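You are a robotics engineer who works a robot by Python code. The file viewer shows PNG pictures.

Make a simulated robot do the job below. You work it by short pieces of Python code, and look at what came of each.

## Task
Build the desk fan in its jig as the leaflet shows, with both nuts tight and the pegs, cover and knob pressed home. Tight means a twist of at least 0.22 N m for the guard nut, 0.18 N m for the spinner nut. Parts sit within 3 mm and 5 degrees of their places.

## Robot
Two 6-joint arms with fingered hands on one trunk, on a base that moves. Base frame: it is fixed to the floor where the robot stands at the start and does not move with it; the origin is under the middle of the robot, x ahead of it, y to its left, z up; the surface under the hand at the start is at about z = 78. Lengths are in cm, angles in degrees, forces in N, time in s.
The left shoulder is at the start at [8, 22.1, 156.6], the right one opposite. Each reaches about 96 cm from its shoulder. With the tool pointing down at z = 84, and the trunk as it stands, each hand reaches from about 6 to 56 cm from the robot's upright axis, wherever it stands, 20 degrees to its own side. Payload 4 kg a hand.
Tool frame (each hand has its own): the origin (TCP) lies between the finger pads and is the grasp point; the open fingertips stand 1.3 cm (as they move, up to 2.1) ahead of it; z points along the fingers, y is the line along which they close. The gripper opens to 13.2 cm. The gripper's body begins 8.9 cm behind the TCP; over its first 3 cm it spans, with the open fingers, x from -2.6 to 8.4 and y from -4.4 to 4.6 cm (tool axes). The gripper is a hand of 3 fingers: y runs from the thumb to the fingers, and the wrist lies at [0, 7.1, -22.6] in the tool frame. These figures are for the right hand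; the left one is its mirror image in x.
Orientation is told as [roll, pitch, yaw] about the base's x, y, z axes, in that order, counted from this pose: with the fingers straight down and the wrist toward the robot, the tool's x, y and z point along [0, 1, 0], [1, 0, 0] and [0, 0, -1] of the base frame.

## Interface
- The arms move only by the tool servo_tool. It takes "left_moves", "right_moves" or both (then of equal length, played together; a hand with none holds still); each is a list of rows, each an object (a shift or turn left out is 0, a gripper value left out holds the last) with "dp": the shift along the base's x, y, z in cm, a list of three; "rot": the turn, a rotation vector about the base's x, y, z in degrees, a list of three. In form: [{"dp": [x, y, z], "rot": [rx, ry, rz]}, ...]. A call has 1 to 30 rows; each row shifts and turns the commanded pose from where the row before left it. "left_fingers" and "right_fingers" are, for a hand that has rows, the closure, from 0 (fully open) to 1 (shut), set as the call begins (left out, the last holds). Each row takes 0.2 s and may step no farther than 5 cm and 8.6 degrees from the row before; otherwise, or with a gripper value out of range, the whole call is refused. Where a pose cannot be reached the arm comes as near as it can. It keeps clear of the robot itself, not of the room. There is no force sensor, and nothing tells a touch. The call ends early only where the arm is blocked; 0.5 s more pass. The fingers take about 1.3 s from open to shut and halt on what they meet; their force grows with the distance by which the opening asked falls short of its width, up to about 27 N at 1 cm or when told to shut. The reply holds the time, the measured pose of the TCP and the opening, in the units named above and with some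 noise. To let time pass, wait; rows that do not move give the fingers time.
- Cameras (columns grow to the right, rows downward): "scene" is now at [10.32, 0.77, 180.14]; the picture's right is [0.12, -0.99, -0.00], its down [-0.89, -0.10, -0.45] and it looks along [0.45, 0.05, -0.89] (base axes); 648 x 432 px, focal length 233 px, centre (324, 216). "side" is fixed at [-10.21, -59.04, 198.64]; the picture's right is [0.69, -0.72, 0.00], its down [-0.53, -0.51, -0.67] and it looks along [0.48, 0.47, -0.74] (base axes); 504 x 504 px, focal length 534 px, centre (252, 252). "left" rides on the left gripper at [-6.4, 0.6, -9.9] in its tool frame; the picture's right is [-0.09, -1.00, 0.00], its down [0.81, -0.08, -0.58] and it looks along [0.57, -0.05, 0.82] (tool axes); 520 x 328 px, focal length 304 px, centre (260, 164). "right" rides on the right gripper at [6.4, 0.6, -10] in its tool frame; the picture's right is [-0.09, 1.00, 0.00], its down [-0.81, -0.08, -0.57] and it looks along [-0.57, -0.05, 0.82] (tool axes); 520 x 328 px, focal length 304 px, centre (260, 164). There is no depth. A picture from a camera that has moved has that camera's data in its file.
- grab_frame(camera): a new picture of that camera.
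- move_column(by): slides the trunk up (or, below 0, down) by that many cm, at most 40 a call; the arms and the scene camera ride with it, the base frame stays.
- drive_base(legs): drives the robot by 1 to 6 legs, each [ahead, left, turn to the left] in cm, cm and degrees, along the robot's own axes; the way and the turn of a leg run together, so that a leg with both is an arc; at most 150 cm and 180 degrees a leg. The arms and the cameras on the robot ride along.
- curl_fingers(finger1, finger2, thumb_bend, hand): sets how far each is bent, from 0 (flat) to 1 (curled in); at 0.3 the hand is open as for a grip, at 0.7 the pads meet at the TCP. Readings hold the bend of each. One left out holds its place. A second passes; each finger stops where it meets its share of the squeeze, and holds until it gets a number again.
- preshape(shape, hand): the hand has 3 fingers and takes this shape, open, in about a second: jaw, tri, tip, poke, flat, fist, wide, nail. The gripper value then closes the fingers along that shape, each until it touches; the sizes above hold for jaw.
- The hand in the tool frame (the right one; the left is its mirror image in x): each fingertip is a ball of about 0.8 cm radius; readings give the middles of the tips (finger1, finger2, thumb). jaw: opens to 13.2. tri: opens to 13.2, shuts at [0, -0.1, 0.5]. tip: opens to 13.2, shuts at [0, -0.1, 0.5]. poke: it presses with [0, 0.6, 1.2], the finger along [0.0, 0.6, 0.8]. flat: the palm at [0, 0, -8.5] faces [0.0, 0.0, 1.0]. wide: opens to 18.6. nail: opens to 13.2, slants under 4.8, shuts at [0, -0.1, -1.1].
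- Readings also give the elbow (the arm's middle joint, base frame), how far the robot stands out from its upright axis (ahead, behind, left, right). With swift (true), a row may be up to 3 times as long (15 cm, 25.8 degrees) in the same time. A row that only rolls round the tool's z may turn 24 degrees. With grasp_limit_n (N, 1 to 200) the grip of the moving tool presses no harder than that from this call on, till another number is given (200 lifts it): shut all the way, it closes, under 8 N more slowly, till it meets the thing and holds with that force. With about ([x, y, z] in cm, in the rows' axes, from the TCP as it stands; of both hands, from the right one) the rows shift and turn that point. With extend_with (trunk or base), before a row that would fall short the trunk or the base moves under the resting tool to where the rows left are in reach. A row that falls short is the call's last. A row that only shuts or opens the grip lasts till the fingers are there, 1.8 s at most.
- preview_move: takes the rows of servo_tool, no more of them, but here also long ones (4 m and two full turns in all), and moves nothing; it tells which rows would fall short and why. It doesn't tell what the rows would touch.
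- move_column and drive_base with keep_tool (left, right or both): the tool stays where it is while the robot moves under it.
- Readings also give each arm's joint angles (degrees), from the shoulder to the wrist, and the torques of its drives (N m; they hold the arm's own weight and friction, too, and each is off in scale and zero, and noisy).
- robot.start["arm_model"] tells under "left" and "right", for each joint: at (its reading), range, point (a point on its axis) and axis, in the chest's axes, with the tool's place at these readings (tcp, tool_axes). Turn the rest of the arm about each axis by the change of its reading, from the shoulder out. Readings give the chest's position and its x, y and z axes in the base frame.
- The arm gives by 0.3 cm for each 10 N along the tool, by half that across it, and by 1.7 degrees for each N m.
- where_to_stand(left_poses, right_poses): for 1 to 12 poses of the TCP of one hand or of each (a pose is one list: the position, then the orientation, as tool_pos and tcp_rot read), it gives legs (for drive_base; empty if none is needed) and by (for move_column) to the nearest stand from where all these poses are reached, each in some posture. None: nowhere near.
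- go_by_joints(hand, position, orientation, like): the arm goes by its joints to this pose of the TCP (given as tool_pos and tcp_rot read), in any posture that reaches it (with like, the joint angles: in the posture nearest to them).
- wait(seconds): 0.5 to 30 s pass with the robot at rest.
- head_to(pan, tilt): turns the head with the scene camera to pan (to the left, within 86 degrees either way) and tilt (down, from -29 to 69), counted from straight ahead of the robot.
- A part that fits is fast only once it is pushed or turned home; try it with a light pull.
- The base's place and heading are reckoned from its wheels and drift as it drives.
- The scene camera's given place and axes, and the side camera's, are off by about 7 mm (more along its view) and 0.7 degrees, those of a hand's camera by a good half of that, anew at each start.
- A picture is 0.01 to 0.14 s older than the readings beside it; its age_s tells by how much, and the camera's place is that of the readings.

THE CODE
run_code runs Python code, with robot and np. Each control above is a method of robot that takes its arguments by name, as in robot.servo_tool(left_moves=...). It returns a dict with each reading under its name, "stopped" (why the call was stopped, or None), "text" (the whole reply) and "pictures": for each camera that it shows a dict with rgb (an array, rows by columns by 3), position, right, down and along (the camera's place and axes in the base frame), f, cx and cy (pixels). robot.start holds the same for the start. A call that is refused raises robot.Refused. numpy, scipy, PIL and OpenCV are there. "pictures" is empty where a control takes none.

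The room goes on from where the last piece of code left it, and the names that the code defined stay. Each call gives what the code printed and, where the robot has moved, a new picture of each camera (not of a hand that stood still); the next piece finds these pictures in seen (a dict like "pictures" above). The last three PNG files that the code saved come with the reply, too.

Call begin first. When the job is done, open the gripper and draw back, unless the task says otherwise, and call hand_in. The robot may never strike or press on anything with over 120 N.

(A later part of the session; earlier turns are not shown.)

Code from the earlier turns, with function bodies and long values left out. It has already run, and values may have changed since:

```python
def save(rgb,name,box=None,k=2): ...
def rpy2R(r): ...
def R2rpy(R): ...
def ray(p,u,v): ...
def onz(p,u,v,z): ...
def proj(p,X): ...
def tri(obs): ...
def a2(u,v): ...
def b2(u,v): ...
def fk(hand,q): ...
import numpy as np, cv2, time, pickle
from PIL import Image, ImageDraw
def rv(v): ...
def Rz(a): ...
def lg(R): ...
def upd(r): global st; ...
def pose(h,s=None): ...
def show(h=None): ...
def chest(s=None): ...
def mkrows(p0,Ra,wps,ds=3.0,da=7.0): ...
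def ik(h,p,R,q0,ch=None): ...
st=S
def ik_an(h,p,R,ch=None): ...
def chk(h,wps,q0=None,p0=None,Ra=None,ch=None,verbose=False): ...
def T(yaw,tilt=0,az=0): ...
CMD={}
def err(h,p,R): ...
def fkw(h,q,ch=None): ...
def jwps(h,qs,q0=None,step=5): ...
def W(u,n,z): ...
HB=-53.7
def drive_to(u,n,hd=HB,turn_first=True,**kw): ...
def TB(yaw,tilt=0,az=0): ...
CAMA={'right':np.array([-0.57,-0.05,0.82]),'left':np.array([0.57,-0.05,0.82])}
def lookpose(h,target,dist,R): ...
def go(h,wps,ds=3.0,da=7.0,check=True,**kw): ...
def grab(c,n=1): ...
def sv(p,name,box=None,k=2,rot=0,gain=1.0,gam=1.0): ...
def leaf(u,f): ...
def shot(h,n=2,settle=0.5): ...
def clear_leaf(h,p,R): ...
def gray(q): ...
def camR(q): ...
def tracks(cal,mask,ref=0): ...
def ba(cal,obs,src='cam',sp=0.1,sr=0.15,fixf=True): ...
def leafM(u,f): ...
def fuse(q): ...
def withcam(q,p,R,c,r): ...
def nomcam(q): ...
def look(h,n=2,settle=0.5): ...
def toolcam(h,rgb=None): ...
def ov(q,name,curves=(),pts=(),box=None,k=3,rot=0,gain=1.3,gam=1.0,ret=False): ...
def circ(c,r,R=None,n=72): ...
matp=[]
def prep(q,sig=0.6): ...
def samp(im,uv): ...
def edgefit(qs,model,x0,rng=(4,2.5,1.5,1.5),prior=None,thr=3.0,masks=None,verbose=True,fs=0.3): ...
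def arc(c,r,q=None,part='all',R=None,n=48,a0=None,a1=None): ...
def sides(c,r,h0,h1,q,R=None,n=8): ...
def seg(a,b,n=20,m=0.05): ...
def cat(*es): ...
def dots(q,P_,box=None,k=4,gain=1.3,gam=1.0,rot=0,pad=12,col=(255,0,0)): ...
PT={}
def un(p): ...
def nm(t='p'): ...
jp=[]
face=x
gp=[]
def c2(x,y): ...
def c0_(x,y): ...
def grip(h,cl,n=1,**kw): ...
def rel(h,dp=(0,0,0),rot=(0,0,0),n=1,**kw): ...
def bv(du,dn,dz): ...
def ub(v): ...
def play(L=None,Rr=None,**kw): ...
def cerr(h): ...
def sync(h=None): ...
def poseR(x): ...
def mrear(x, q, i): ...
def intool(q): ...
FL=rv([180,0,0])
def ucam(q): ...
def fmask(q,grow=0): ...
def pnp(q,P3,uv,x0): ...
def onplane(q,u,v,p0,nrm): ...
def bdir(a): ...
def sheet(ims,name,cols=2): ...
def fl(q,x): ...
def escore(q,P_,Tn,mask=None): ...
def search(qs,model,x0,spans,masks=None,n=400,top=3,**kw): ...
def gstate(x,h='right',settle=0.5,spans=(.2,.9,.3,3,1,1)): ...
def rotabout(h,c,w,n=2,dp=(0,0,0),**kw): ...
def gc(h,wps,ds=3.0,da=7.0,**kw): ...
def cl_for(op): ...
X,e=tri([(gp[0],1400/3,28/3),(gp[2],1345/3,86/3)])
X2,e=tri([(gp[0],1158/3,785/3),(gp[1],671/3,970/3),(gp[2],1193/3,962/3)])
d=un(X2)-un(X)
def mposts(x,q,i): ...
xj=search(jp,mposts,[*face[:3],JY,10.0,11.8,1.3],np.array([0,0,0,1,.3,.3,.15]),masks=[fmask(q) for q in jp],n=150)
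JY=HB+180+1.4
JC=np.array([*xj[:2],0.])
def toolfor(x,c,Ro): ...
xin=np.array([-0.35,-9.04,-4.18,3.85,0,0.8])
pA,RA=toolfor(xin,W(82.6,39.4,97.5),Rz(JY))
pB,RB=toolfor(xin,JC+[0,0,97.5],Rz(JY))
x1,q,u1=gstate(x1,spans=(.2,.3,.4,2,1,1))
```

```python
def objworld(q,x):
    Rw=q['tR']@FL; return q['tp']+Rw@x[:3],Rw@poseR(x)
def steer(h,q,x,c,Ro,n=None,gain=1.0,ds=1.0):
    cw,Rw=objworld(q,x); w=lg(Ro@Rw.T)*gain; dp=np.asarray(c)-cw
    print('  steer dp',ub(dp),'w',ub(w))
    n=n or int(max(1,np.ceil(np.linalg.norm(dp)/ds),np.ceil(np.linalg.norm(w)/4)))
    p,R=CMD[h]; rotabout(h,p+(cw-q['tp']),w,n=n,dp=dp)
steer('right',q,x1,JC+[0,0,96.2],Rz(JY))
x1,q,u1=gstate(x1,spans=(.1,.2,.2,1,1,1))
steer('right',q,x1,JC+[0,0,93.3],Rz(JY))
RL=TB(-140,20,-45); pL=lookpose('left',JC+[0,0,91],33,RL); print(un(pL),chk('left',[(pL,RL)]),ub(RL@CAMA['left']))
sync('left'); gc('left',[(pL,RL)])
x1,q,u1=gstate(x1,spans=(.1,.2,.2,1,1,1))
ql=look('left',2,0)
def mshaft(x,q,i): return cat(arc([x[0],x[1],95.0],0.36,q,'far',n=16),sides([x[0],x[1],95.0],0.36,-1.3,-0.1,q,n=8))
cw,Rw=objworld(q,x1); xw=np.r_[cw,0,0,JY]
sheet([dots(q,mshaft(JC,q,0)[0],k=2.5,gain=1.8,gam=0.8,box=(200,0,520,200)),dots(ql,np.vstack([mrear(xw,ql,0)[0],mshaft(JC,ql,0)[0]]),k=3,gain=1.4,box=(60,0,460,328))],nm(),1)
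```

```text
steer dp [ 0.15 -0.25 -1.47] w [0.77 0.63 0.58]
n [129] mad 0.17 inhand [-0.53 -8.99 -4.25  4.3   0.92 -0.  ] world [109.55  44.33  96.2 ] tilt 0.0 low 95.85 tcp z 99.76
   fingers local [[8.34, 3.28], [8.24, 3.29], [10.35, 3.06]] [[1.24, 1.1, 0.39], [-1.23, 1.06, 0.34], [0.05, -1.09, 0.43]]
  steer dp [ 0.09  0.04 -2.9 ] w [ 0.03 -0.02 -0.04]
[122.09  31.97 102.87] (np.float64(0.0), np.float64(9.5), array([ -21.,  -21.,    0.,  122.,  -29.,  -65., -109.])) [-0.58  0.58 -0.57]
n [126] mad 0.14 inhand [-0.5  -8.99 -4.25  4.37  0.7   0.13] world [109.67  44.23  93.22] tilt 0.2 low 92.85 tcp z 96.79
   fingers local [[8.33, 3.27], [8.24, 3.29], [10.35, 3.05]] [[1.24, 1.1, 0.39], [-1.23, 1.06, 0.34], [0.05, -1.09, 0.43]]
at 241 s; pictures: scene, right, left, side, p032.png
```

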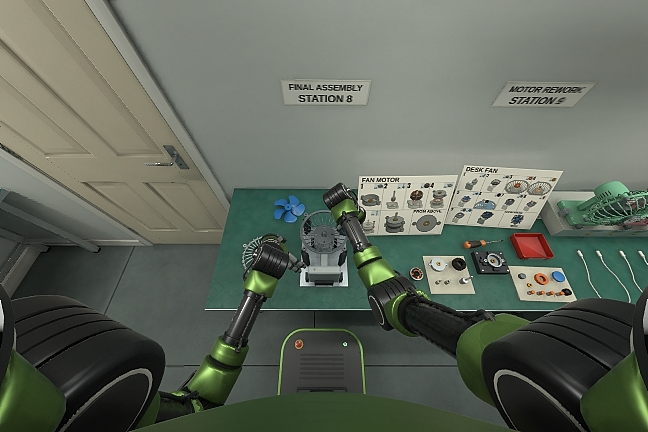

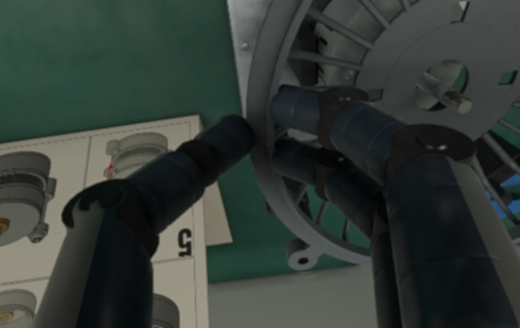

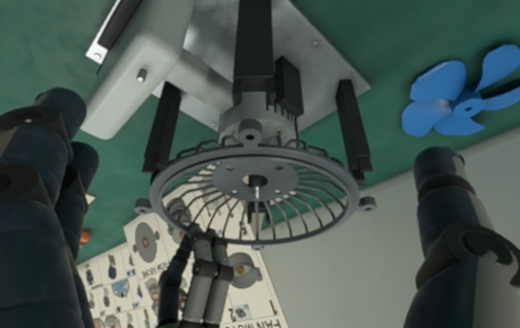

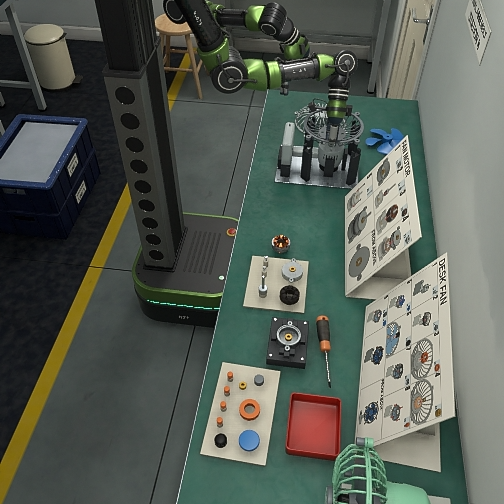

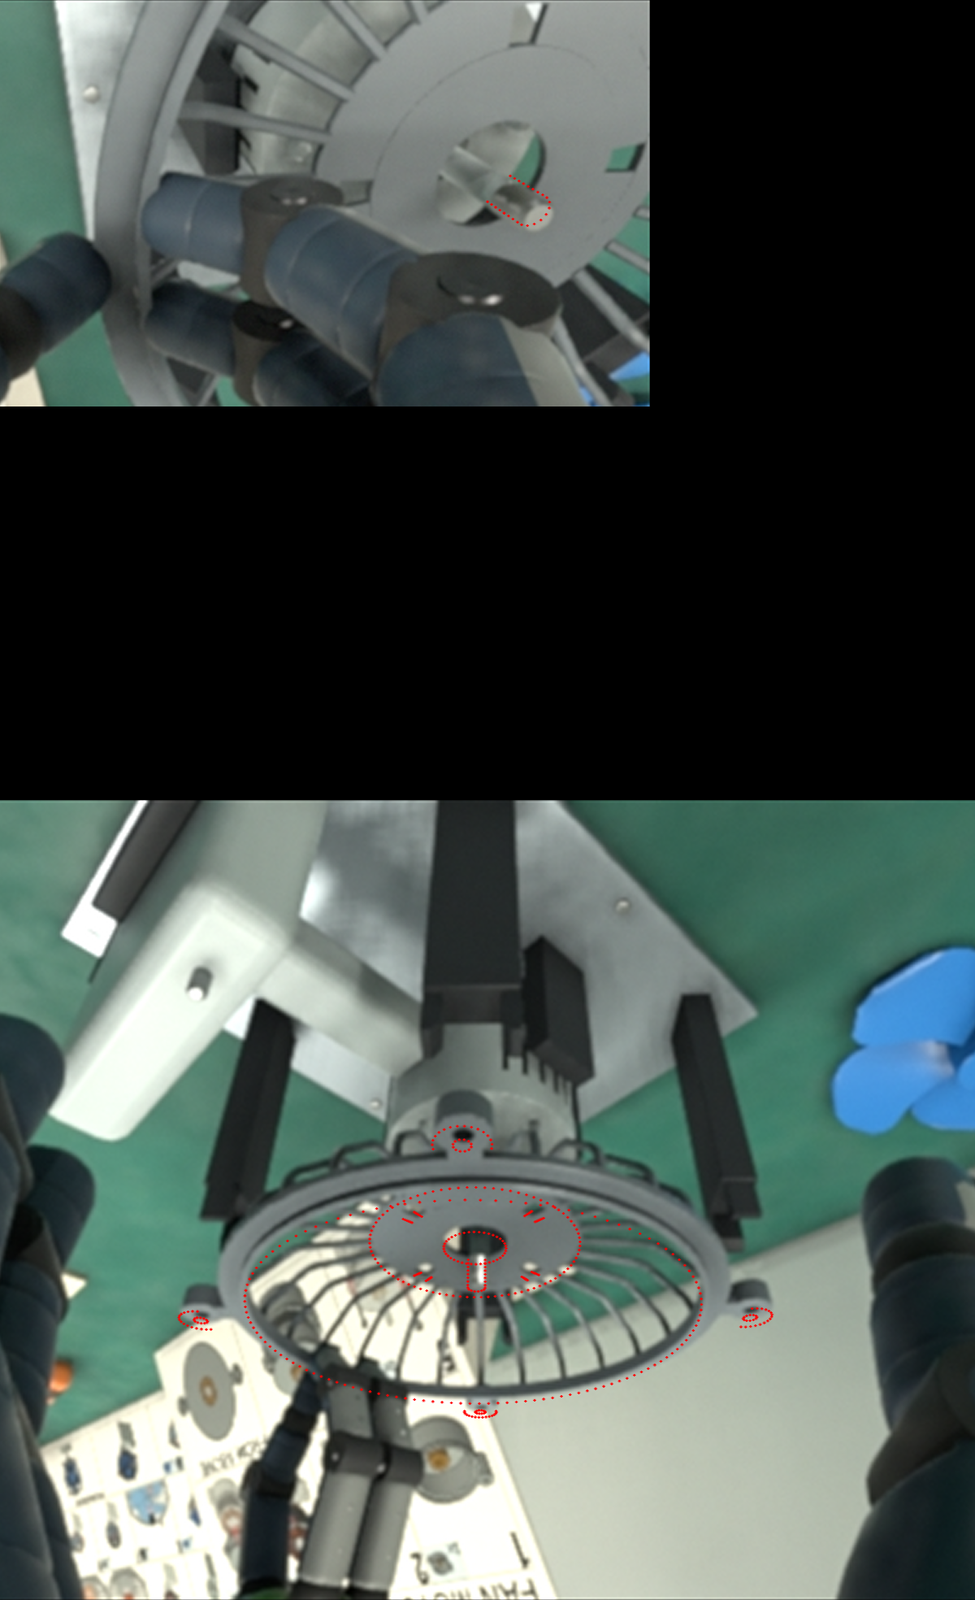

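```python
def mjig(x,q,i): 
    P_,T_=mposts([x[0],x[1],x[2],x[3],10.3,11.81,1.53],q,i); return P_[:-60],T_[:-60]
def relcheck():
    global x1,q,u1,ql
    x1,q,u1=gstate(x1,spans=(.1,.2,.2,1,1,1)); cw,Rw=objworld(q,x1)
    xs_=edgefit([q],mshaft,JC[:2],rng=(4,2.5,1.5),thr=2); print('R: shaft-guard',ub(np.r_[xs_,cw[2]]-cw),'yaw err',lg(Rz(JY)@Rw.T))
    ql=look('left',2,0)
    xg_=search([ql],mrear,np.r_[cw,0,0,JY],np.array([.3,.3,.3,.5,.5,.5]),masks=[fmask(ql)],n=200)
    xs2=edgefit([ql],mshaft,JC[:2],rng=(4,2.5,1.5),thr=2,prior=[.2,.2])
    d=ub(np.r_[xs2,xg_[2]]-xg_[:3]); print('L: guard',un(xg_),xg_[3:]-[0,0,JY],'shaft-guard lateral',(d[0]+d[1])/2**.5)
    return np.r_[xs_,0]
sh=relcheck()
steer('right',q,x1,sh+[0,0,90.7],Rz(JY))
sh=relcheck()
sheet([ov(q,'',k=3,gain=1.8,gam=0.8,box=(260,0,520,200),ret=True),ov(ql,'',k=3.5,gain=1.4,box=(120,60,400,260),ret=True)],nm(),2)
```

```text
n [127] mad 0.15 inhand [-0.5  -8.99 -4.25  4.37  0.69  0.15] world [109.67  44.23  93.23] tilt 0.2 low 92.86 tcp z 96.8
   fingers local [[8.33, 3.27], [8.24, 3.29], [10.35, 3.05]] [[1.24, 1.1, 0.39], [-1.23, 1.06, 0.34], [0.05, -1.09, 0.43]]
n [18] mad 0.37 R: shaft-guard [0.09 0.37 0.  ] yaw err [-0.11 -0.17 -0.24]
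n [337] mad 0.24 n [17] mad 0.1 L: guard [109.79  44.16  92.98] [-0.07  0.21  0.1 ] shaft-guard lateral 0.029675526535098647
  steer dp [ 0.09  0.37 -2.53] w [-0.19  0.07 -0.24]
n [124] mad 0.14 inhand [-0.5  -8.99 -4.26  4.39  0.76  0.13] world [109.84  44.58  90.73] tilt 0.2 low 90.37 tcp z 94.28
   fingers local [[8.34, 3.28], [8.24, 3.29], [10.35, 3.06]] [[1.24, 1.1, 0.39], [-1.23, 1.06, 0.34], [0.05, -1.09, 0.43]]
n [14] mad 0.43 R: shaft-guard [-0.36 -0.17  0.  ] yaw err [0.02 0.18 0.15]
n [376] mad 0.18 n [21] mad 0.39 L: guard [110.03  44.48  90.39] [-0.11 -0.08 -0.35] shaft-guard lateral -0.35281284606142727
at 243 s; pictures: scene, right, side, p033.png
```

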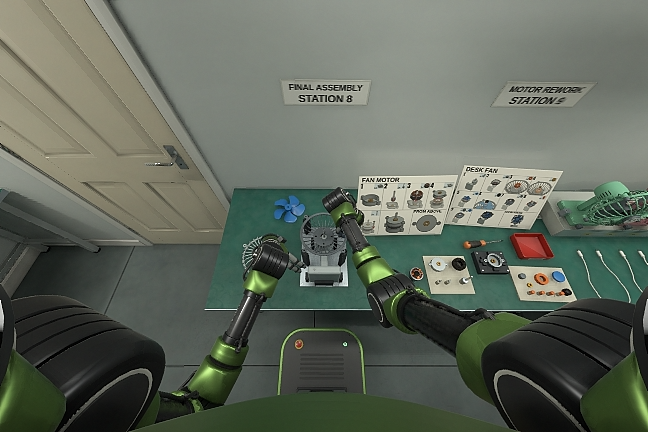

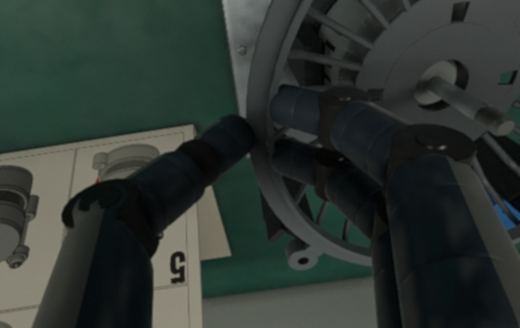

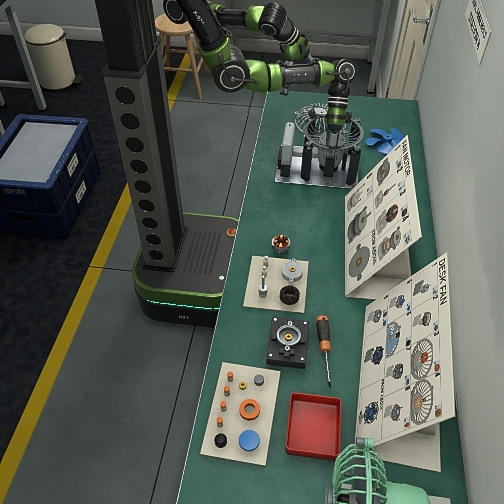

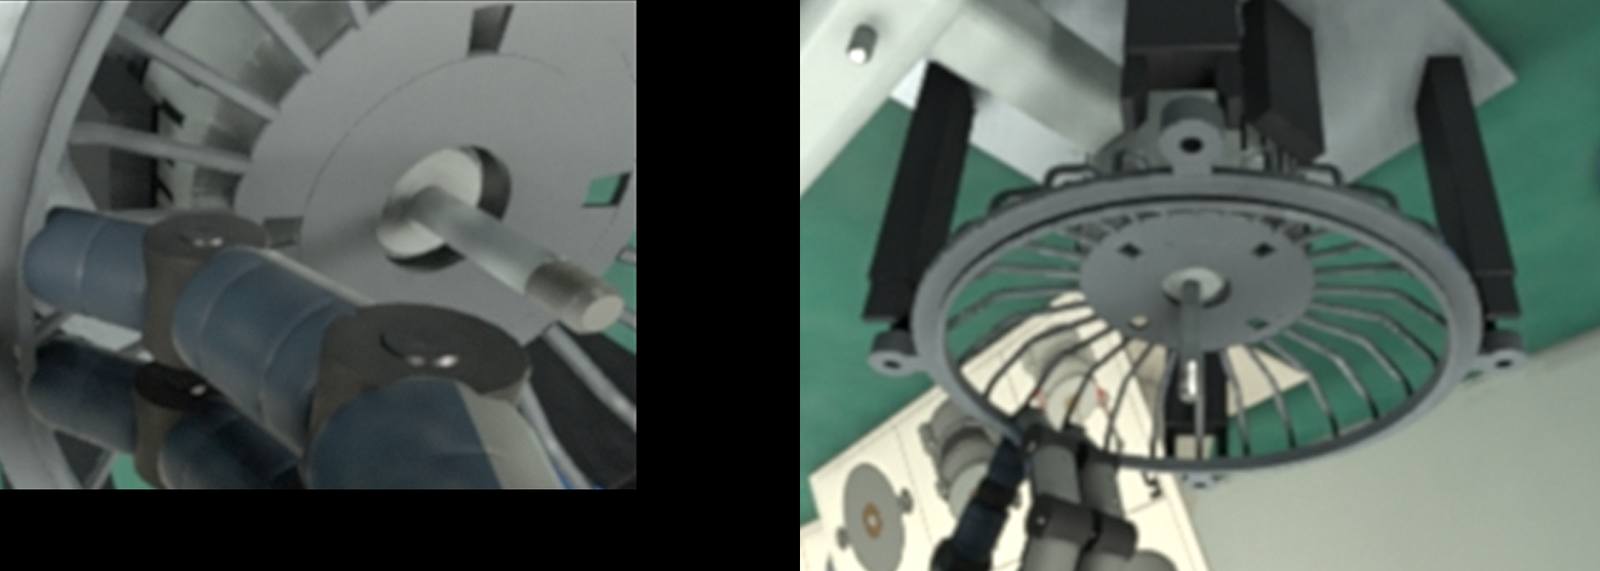

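```python
def mshaft2(x,q,i): return cat(arc([x[0],x[1],x[2]],0.36,n=16),sides([x[0],x[1],x[2]],0.35,-4.3,-0.1,q,n=24),arc([x[0],x[1],x[2]-5.1],1.2,q,'far',n=40))
cw,Rw=objworld(q,x1)
xs_=search([q],mshaft2,[*JC[:2],95],np.array([.3,.3,.1]),n=200,thr=2,prior=[1,1,.1]); print(un(xs_),'R: shaft-guard',ub(xs_-cw))
xg_=search([ql],mrear,np.r_[cw,0,0,JY],np.array([.3,.3,.3,.5,.5,.5]),masks=[fmask(ql)],n=200)
xs2=search([ql],mshaft2,[*JC[:2],94.8],np.array([.3,.3,.3]),n=200,thr=2,prior=[.3,.3,.3]); print(un(xs2),'L:',ub(xs2-xg_[:3]))
xj2=search([ql],mjig,[*JC[:2],88.2,JY],np.array([.3,.3,0,.5]),n=200,masks=[fmask(ql)],prior=[.3,.3,.01,1]); print(un(xj2),xj2[3]-JY,'L posts:',ub(xj2[:3]-xg_[:3]))
sheet([dots(q,mshaft2(xs_,q,0)[0],k=6,gain=2,gam=0.8,box=(400,40,520,150)),dots(ql,np.vstack([mshaft2(xs2,ql,0)[0],mjig(xj2,ql,0)[0]]),k=3.3,gain=1.4,box=(130,40,390,240))],nm(),2)
```

```text
n [51] mad 0.27 [109.97  44.78  94.89] R: shaft-guard [0.13 0.2  4.16]
n [376] mad 0.18 n [69] mad 0.24 [109.13  45.07  94.46] L: [-0.9   0.59  4.07]
n [77] mad 0.16 [109.78  44.41  88.2 ] 0.017704223221713278 L posts: [-0.25 -0.07 -2.19]
at 243 s; pictures: p034.png
```

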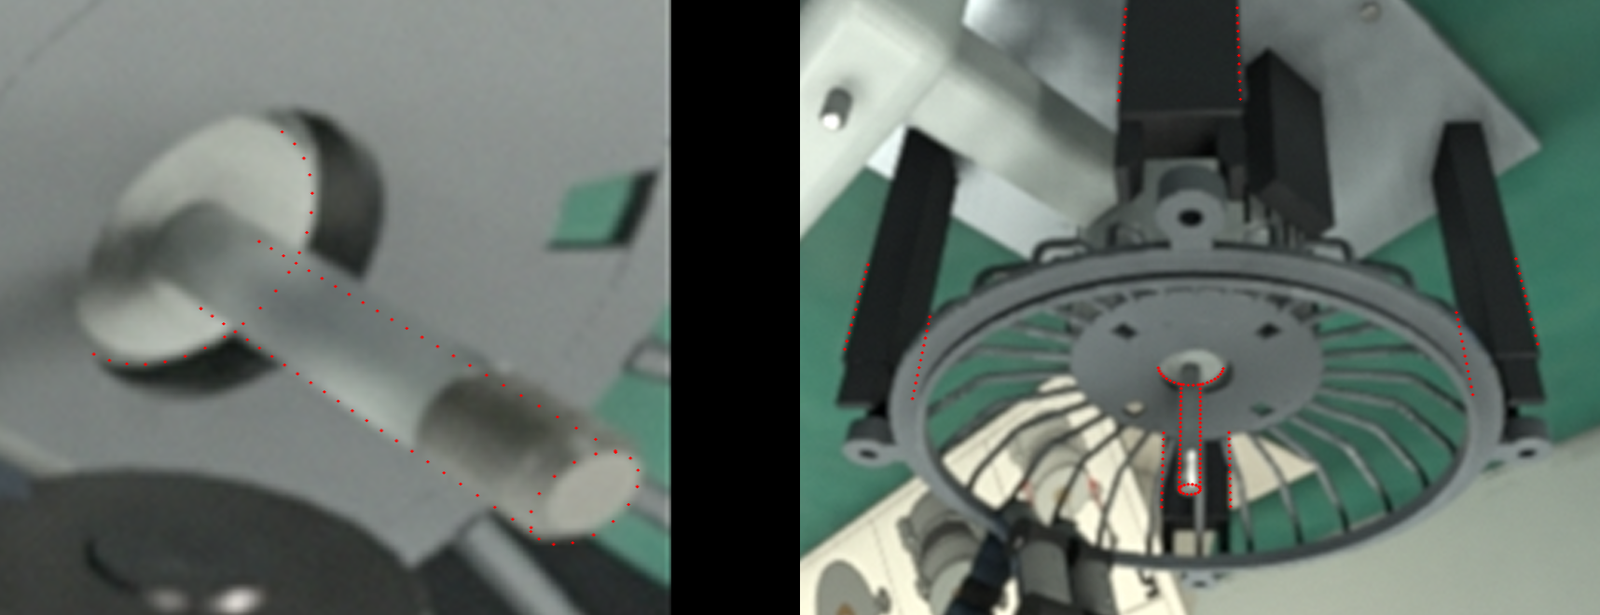

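```python
rel('right',bv(-0.24,-0.09,0))
def relcheck2():
    global x1,q,u1,ql,xg_
    x1,q,u1=gstate(x1,spans=(.1,.2,.3,2,1,1)); cw,Rw=objworld(q,x1)
    ql=look('left',2,0)
    xg_=search([ql],mrear,np.r_[cw+bv(.15,-.1,-.3),0,0,JY],np.array([.2,.2,.2,.5,.5,.5]),masks=[fmask(ql)],n=200)
    print('L guard',un(xg_),xg_[3:]-[0,0,JY],'posts-guard',ub(xj2[:3]-xg_[:3]),'cerr',cerr('right'))
relcheck2()
rel('right',[0,0,-1.2],n=3); relcheck2()
sheet([ov(q,'',k=3,gain=1.8,gam=0.8,box=(260,0,520,200),ret=True),ov(ql,'',k=3.5,gain=1.4,box=(120,60,400,260),ret=True)],nm(),2)
```

```text
n [126] mad 0.15 inhand [-0.5  -8.99 -4.26  4.42  0.73  0.13] world [109.58  44.59  90.63] tilt 0.1 low 90.27 tcp z 94.19
   fingers local [[8.34, 3.27], [8.24, 3.29], [10.35, 3.05]] [[1.24, 1.1, 0.39], [-1.23, 1.06, 0.34], [0.05, -1.09, 0.43]]
n [377] mad 0.17 L guard [109.77  44.49  90.41] [-0.13 -0.06 -0.34] posts-guard [ 0.01 -0.08 -2.21] cerr [-0.06 -0.02  0.05 -0.01 -0.03  0.23]
n [110] mad 0.14 inhand [-0.42 -9.05 -4.17  3.64  0.    0.47] world [109.63  44.36  89.68] tilt 1.2 low 89.24 tcp z 93.13
   fingers local [[8.34, 3.27], [8.25, 3.32], [10.36, 3.09]] [[1.24, 1.1, 0.39], [-1.23, 1.06, 0.34], [0.05, -1.09, 0.43]]
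n [368] mad 0.22 L guard [109.67  44.35  89.45] [ 0.89 -0.11 -0.03] posts-guard [ 0.11  0.06 -1.25] cerr [-0.1  -0.13  0.23  0.19 -0.04  0.25]
at 246 s; pictures: scene, right, side, p035.png
```

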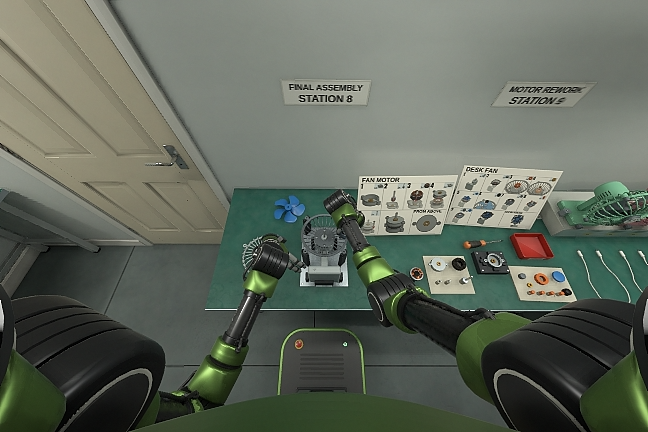

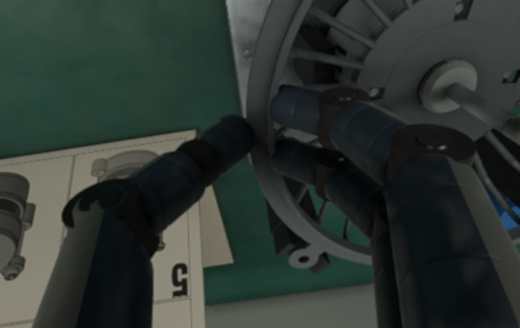

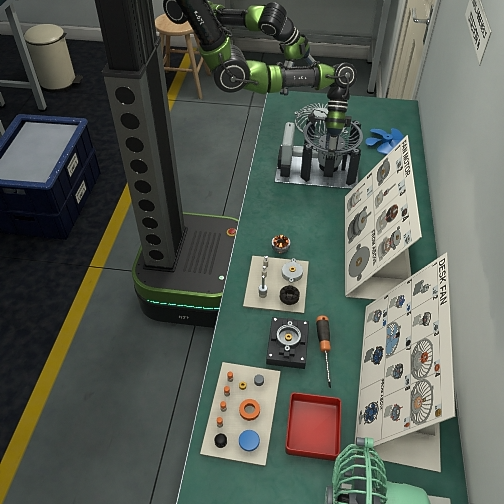

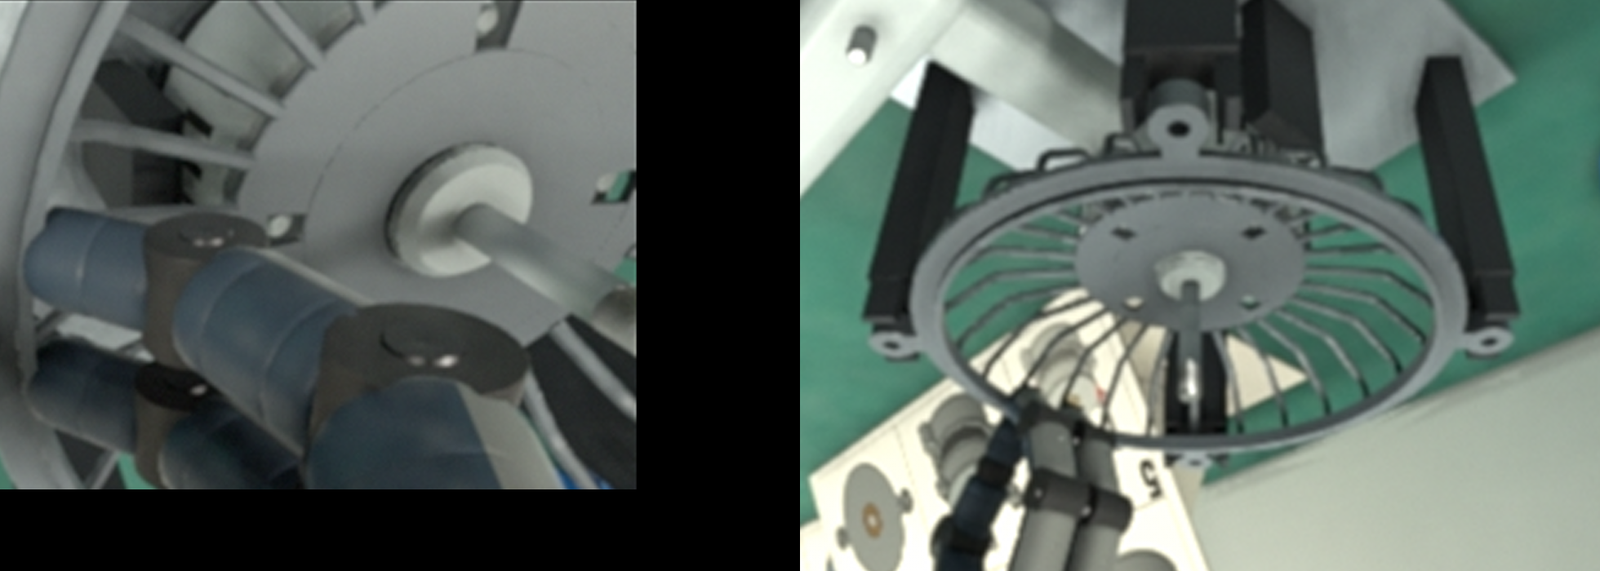

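```python
rel('right',bv(0.05,0.03,-0.75),n=3); relcheck2()
sheet([ov(q,'',k=3,gain=1.8,gam=0.8,box=(260,0,520,200),ret=True),ov(ql,'',k=3.5,gain=1.4,box=(120,60,400,260),ret=True)],nm(),2)
```

```text
n [104] mad 0.2 inhand [-0.42 -9.07 -4.07  3.27  0.67  0.52] world [109.76  44.54  88.89] tilt 1.2 low 88.44 tcp z 92.24
   fingers local [[8.33, 3.24], [8.25, 3.26], [10.36, 3.06]] [[1.24, 1.1, 0.39], [-1.23, 1.06, 0.34], [0.05, -1.09, 0.43]]
n [348] mad 0.22 L guard [109.78  44.38  88.76] [ 0.88 -0.89  0.03] posts-guard [ 0.    0.03 -0.56] cerr [-0.03  0.06  0.06  0.19 -0.04  0.25]
at 248 s; pictures: scene, right, side, p036.png
```

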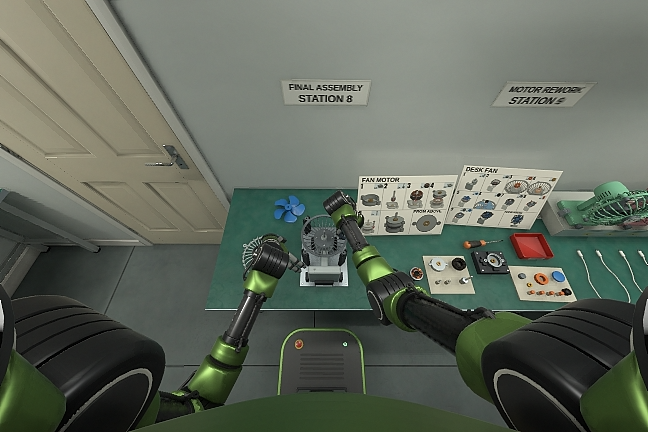

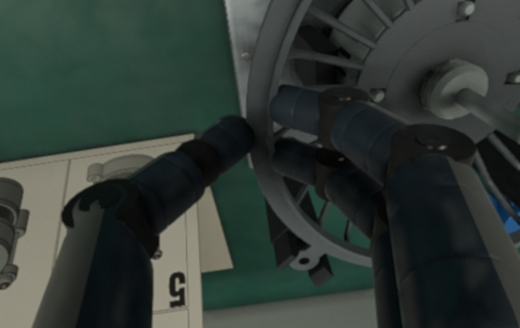

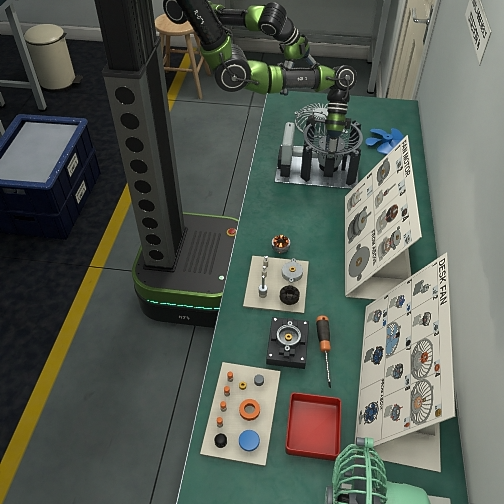

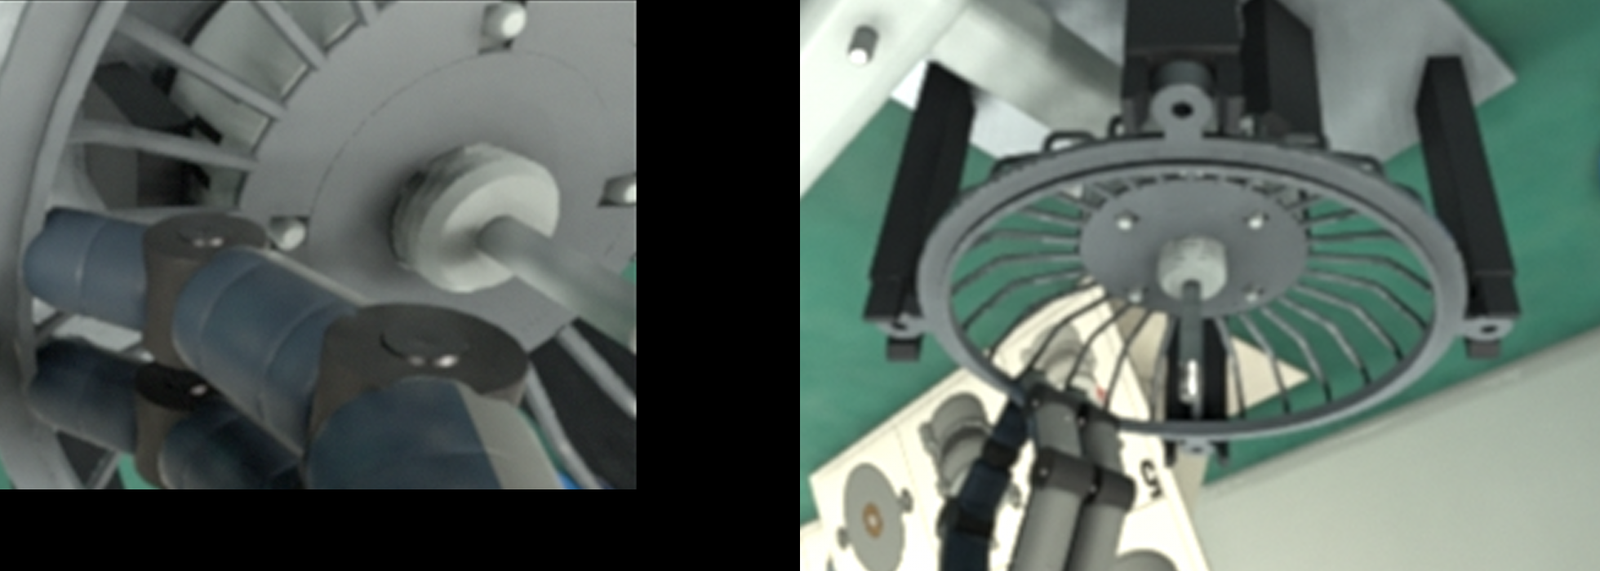

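```python
grip('right',cl_for(3.2),n=3)
rel('right',[0,0,5],n=4)
ql=look('left',3,0.5)
xg_=search([ql],mrear,xg_,np.array([.2,.2,.2,1,1,.5]),masks=[fmask(ql)],n=200); print('L guard',un(xg_),xg_[3:]-[0,0,JY],'posts-guard',ub(xj2[:3]-xg_[:3]))
R=TB(120,0); p=lookpose('right',JC+[0,0,89],24,R); print(un(p))
gc('right',[(W(100,42,101),TB(105,0)),(p+[0,0,1],R)]); grip('right',0.0,n=4)
q=look('right',3); xr=search([q],mrear,[*JC[:2],88.74,0,0,JY],np.array([.2,.2,.1,.5,.5,.5]),masks=[fmask(q)],n=200); print(un(xr),xr[3:]-[0,0,JY])
ov(q,nm(),k=3,gain=1.5)
```

```text
grip 0.758 open 3.11 [[1.15, 2.34, 0.48], [-1.21, 2.49, 0.49], [0.01, -2.51, 0.43]] [0.61, 0.61, 0.61]
n [344] mad 0.2 L guard [109.7   44.38  88.63] [ 0.13 -0.02 -0.01] posts-guard [ 0.07  0.03 -0.43]
[106.52  37.77  98.68]
grip 0.0 open 13.18 [[1.15, 7.38, 0.48], [-1.3, 7.39, 0.54], [0.01, -7.57, 0.42]] [0.3, 0.3, 0.28]
n [364] mad 0.23 [109.59  44.46  88.77] [0.05 0.12 0.1 ]
at 255 s; pictures: scene, right, side, p037.png
```

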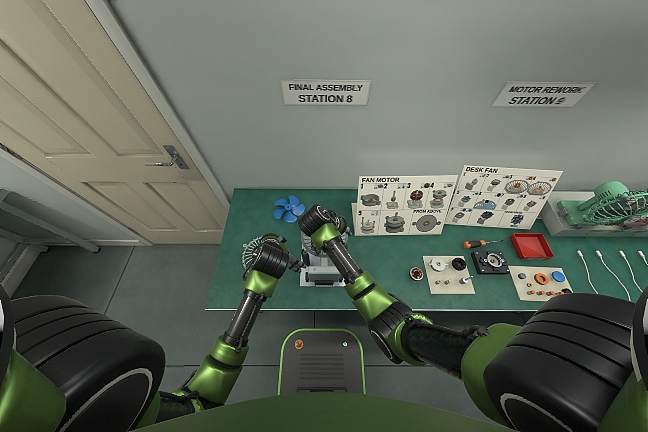

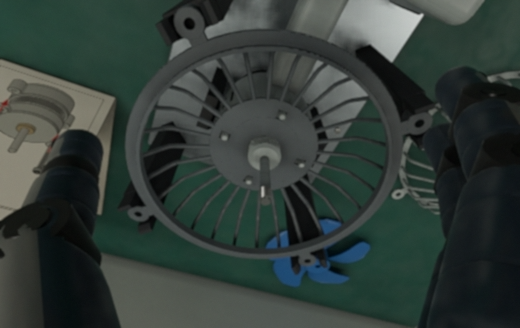

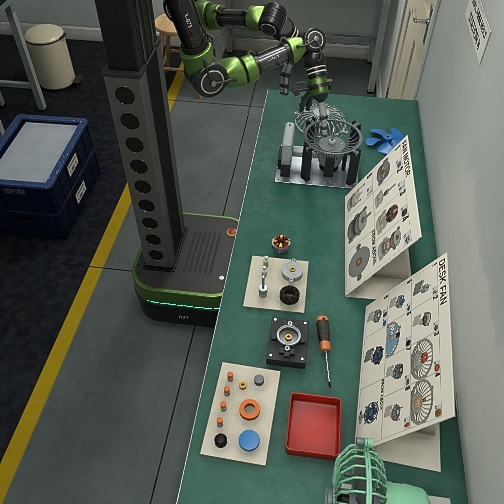

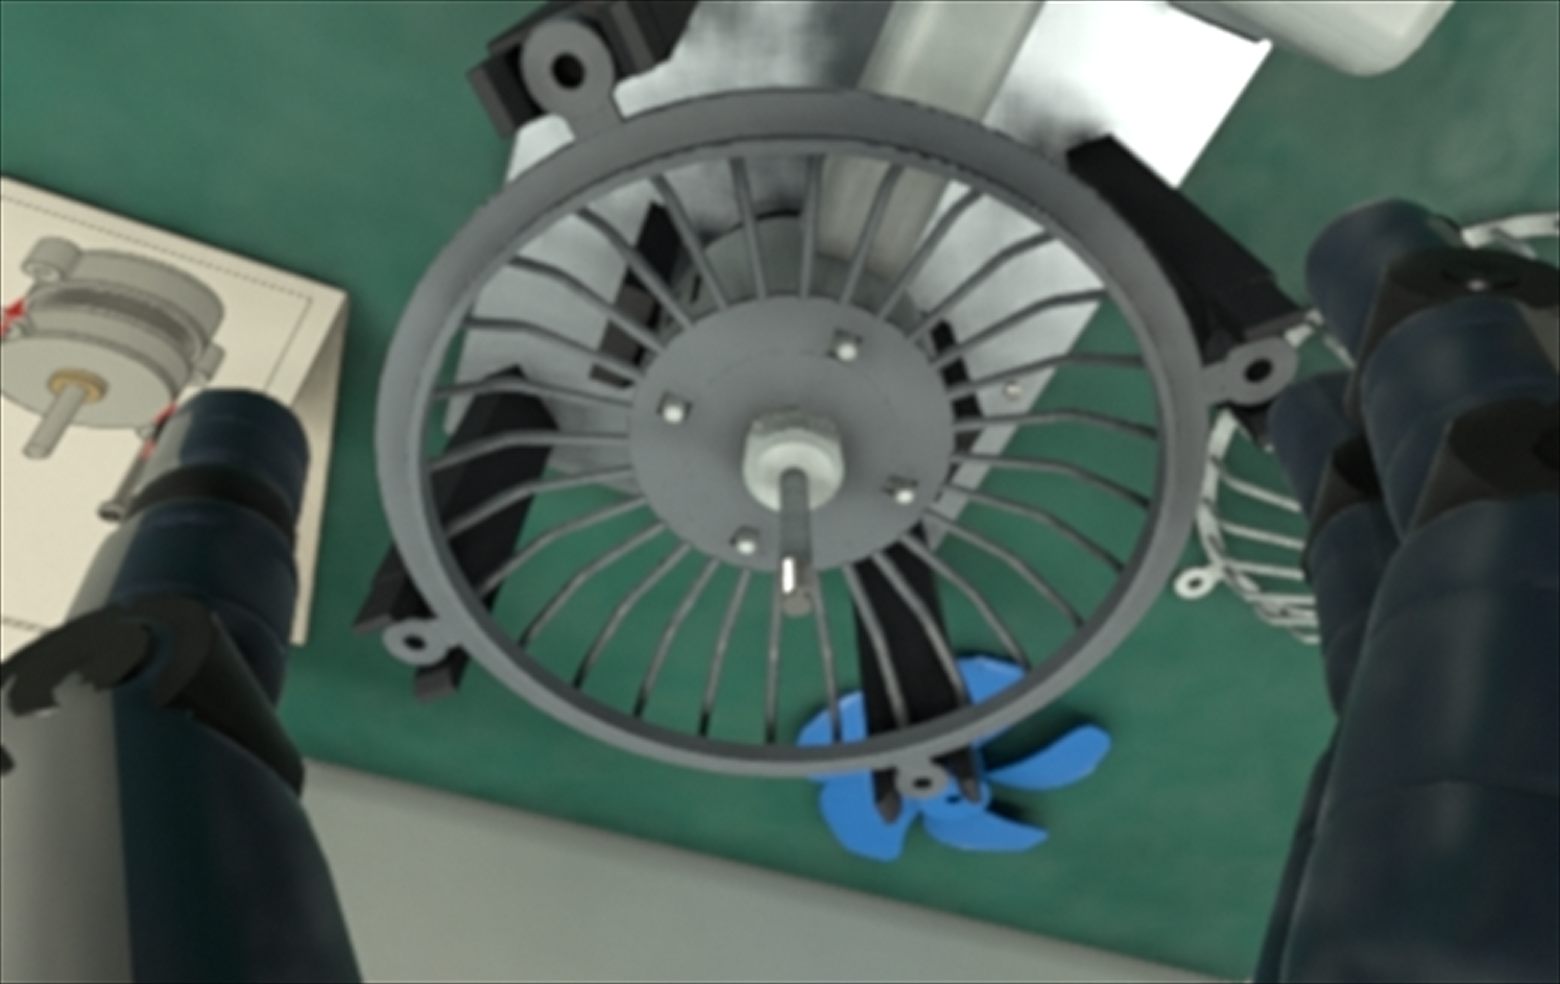

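```python
lib15=r'''
def BW(a,l,z):
    """point ahead a, left l of the robot as it stands"""
    x,y,hd=st['robot x, y, heading']; return np.array([x,y,0])+Rz(hd)@np.array([a,l,0])+[0,0,z]
def park(h,via=None):
    s_=1 if h=='left' else -1
    R=Rz(st['robot x, y, heading'][2])@T(-s_*112,18)
    gc(h,(via or [])+[(BW(44,s_*25,110),R)],ds=4,da=8)
def trip(u,n):
    drive_to(u,n); upd(robot.wait(seconds=0.5)); sync()
def escore(q,P_,Tn,mask=None,w=1.2):
    uv=proj(q,P_); t=proj(q,P_+Tn*0.01)-uv; t/=np.linalg.norm(t,axis=1,keepdims=True)+1e-12; nr=np.stack([-t[:,1],t[:,0]],1)
    ok=(uv[:,0]>2)&(uv[:,0]<517)&(uv[:,1]>2)&(uv[:,1]<325)
    if mask is not None: ok&=mask[np.clip(uv[:,1],0,327).astype(int),np.clip(uv[:,0],0,519).astype(int)]>0
    im=prep(q); g=np.linalg.norm(samp(im,uv+nr*w)-samp(im,uv-nr*w),axis=1)
    return np.minimum(g,25 if w<2 else 80)[ok].sum()
def coarse(qs,model,x0,spans,masks=None,n=1500,w=5):
    r=np.random.default_rng(0); x0=np.array(x0,float); spans=np.array(spans,float)
    sc=lambda x,w:sum(escore(q,*model(x,q,i),None if masks is None else masks[i],w) for i,q in enumerate(qs))
    C=[x0+r.uniform(-1,1,len(x0))*spans for _ in range(n)]
    C.sort(key=lambda x:sc(x,w),reverse=True)
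    C=[c+r.uniform(-1,1,len(x0))*spans*0.2 for c in C[:10] for _ in range(30)]
    return max(C,key=lambda x:sc(x,2.5))
'''
exec(lib15)
# mat model, in the first survey's coordinates
def mmat0(x,q,i):
    c=np.array([x[0],x[1],x[2]]);R=Rz(x[3]); a,b=x[4]/2,x[5]/2
    cs=[c+R@v for v in ([a,b,0],[-a,b,0],[-a,-b,0],[a,-b,0])]
    return cat(*[seg(cs[k],cs[(k+1)%4],30) for k in range(4)])
xm=edgefit(matp,mmat0,[*W(14.35,30.42,78.92),36.3+1.1,23.9,14.9],masks=[fmask(q) for q in matp]); print(un(xm),xm[3:])
MAT0=xm.copy()
RAD={'peg1':.655,'peg2':.655,'peg3':.655,'peg4':.655,'cover':2.33,'gnut':2.43,'spacer':.885,'knob':1.185}
def mspin(x,q,i): return cat(arc([x[0],x[1],78.92],x[2],q,'near',n=40),sides([x[0],x[1],78.92],x[2],0.1,0.9,q,n=6))
xsn=edgefit(matp,mspin,[*PT['spin'][:2],1.5],rng=(5,3,2,1.5)); print(un(np.r_[xsn[:2],0]),xsn[2]); PT['spin']=np.array([*xsn[:2],80.3]); RAD['spin']=xsn[2]
PL={k:Rz(MAT0[3]).T@(PT[k]-MAT0[:3]) for k in RAD}; print({k:np.round(v,2).tolist() for k,v in PL.items()})
onmat=set(RAD)
def mmat(x,q,i):
    es=[mmat0([*x[:4],MAT0[4],MAT0[5]],q,i)]
    for k in sorted(onmat):
        if k!='spin': es.append(arc(x[:3]+Rz(x[3])@PL[k],RAD[k],n=24))
    return cat(*es)
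park('right',[(W(100,36,106),TB(115,10))]); park('left')
trip(34,-12); show()
```

```text
n [100, 110, 89] mad 0.16 [14.33 30.39 78.91] [35.33 23.93 14.99]
n [32, 26, 32] mad 0.22 [ 5.92 26.95  0.  ] 1.449948432986653
{'peg1': [-4.51, 4.45, 2.75], 'peg2': [-0.51, 4.47, 2.79], 'peg3': [3.5, 4.44, 2.75], 'peg4': [7.51, 4.42, 2.74], 'cover': [-7.51, -3.04, 1.6], 'gnut': [0.06, -1.76, 1.4], 'spacer': [6.07, 1.01, 0.93], 'knob': [8.09, -2.68, 1.53], 'spin': [-8.47, 3.3, 1.39]}
base u,n [ 34.93 -12.36] -53.6
left pos [66.78, 9.65, 110.02] rot [16.8, 6.7, -164.9] open 13.2 q [-8.6, -15.1, 0.0, 129.1, -41.3, -85.6, -104.9] tq [1.64, 3.16, 0.96, 8.02, -0.77, 0.53, 0.18]
right pos [26.42, -20.33, 109.97] rot [-16.6, 6.7, 57.3] open 13.18 q [-6.7, -14.8, 0.0, 128.7, -40.5, -84.6, -106.2] tq [-0.32, 4.08, 0.17, 8.62, -0.36, 0.34, 0.16]
t 264.5 base [20.83, 30.64, -53.6] chest [20.9, 30.53, 157.46]
at 265 s; pictures: scene, right, left, side
```

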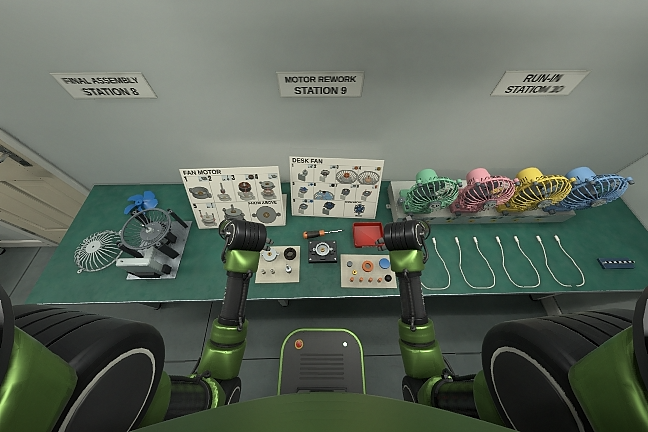

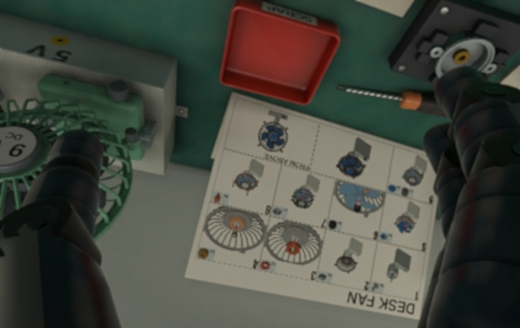

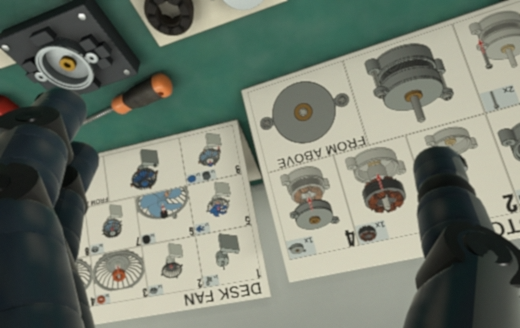

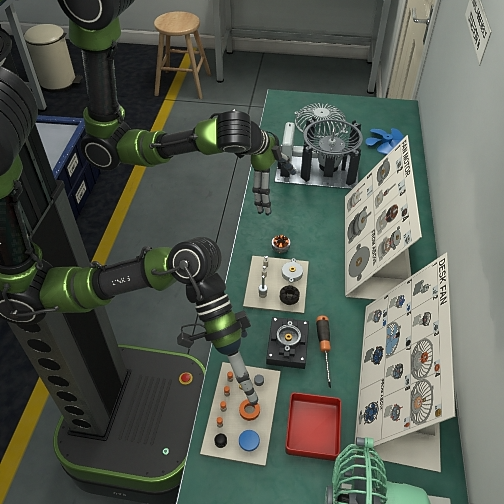

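```python
lib16=r'''
def findmat(h='right'):
    global MAT
    R=TB(95); p=lookpose(h,MAT[:3],26,R); gc(h,[(p+[0,0,6],TB(100,5)),(p,R)],ds=4,da=8)
    q=look(h,2); m=[fmask(q)]
    x=coarse([q],mmat,MAT[:4],[2.5,2.5,0,2],m)
    MAT=search([q],mmat,x,np.array([.3,.3,0,.5]),masks=m,n=100,prior=[1,1,.08,2]); print('mat',un(MAT),round(MAT[3],2))
    return q
def partpos(k): return MAT[:3]+Rz(MAT[3])@PL[k]
def mtop(r,hole=None,hgt=None):
    def m(x,q,i):
        R=rv([x[3],x[4],0]) if len(x)>3 else np.eye(3); c=np.array(x[:3])
        es=[arc(c,r,R=R,n=60)]
        if hole: es.append(arc(c,hole,R=R,n=40))
        if hgt: es.append(arc(c-R[:,2]*hgt,r,q,'near',R=R,n=50))
        return cat(*es)
    return m
'''
exec(lib16); MAT=MAT0[:4].copy()
q=findmat(); a=dots(q,mmat(MAT,q,0)[0],k=2,box=(0,0,520,328))
c=partpos('gnut'); R=TB(68); print(un(c))
grip('right',cl_for(6.6))
gc('right',[(np.array([*c[:2],84.0])-R[:,1]*0.12,R)])
q=look('right',2); u=ucam(q); mg=mtop(2.43,1.29)
xn=search([u],mg,[0,-0.12,-3.7],np.array([.3,.3,.2]),masks=[fmask(q)],n=100); print(xn,cerr('right'),q['tp'][2]+xn[2])
sheet([a,dots(u,mg(xn,u,0)[0],k=2,box=(0,0,520,328))],nm(),1)
```

```text
n [299] mad 0.16 mat [14.85 30.26 78.98] 35.57
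[14.89 32.02 80.38]
grip 0.5 open 6.52 [[1.21, 4.11, 0.53], [-1.29, 3.94, 0.46], [0.05, -4.2, 0.38]] [0.5, 0.5, 0.5]
n [100] mad 0.17 [-0.05 -0.18 -3.52] [-0.05 -0.19 -0.05 -0.06 -0.13  0.  ] 80.44095938578167
at 271 s; pictures: scene, right, side, p038.png
```

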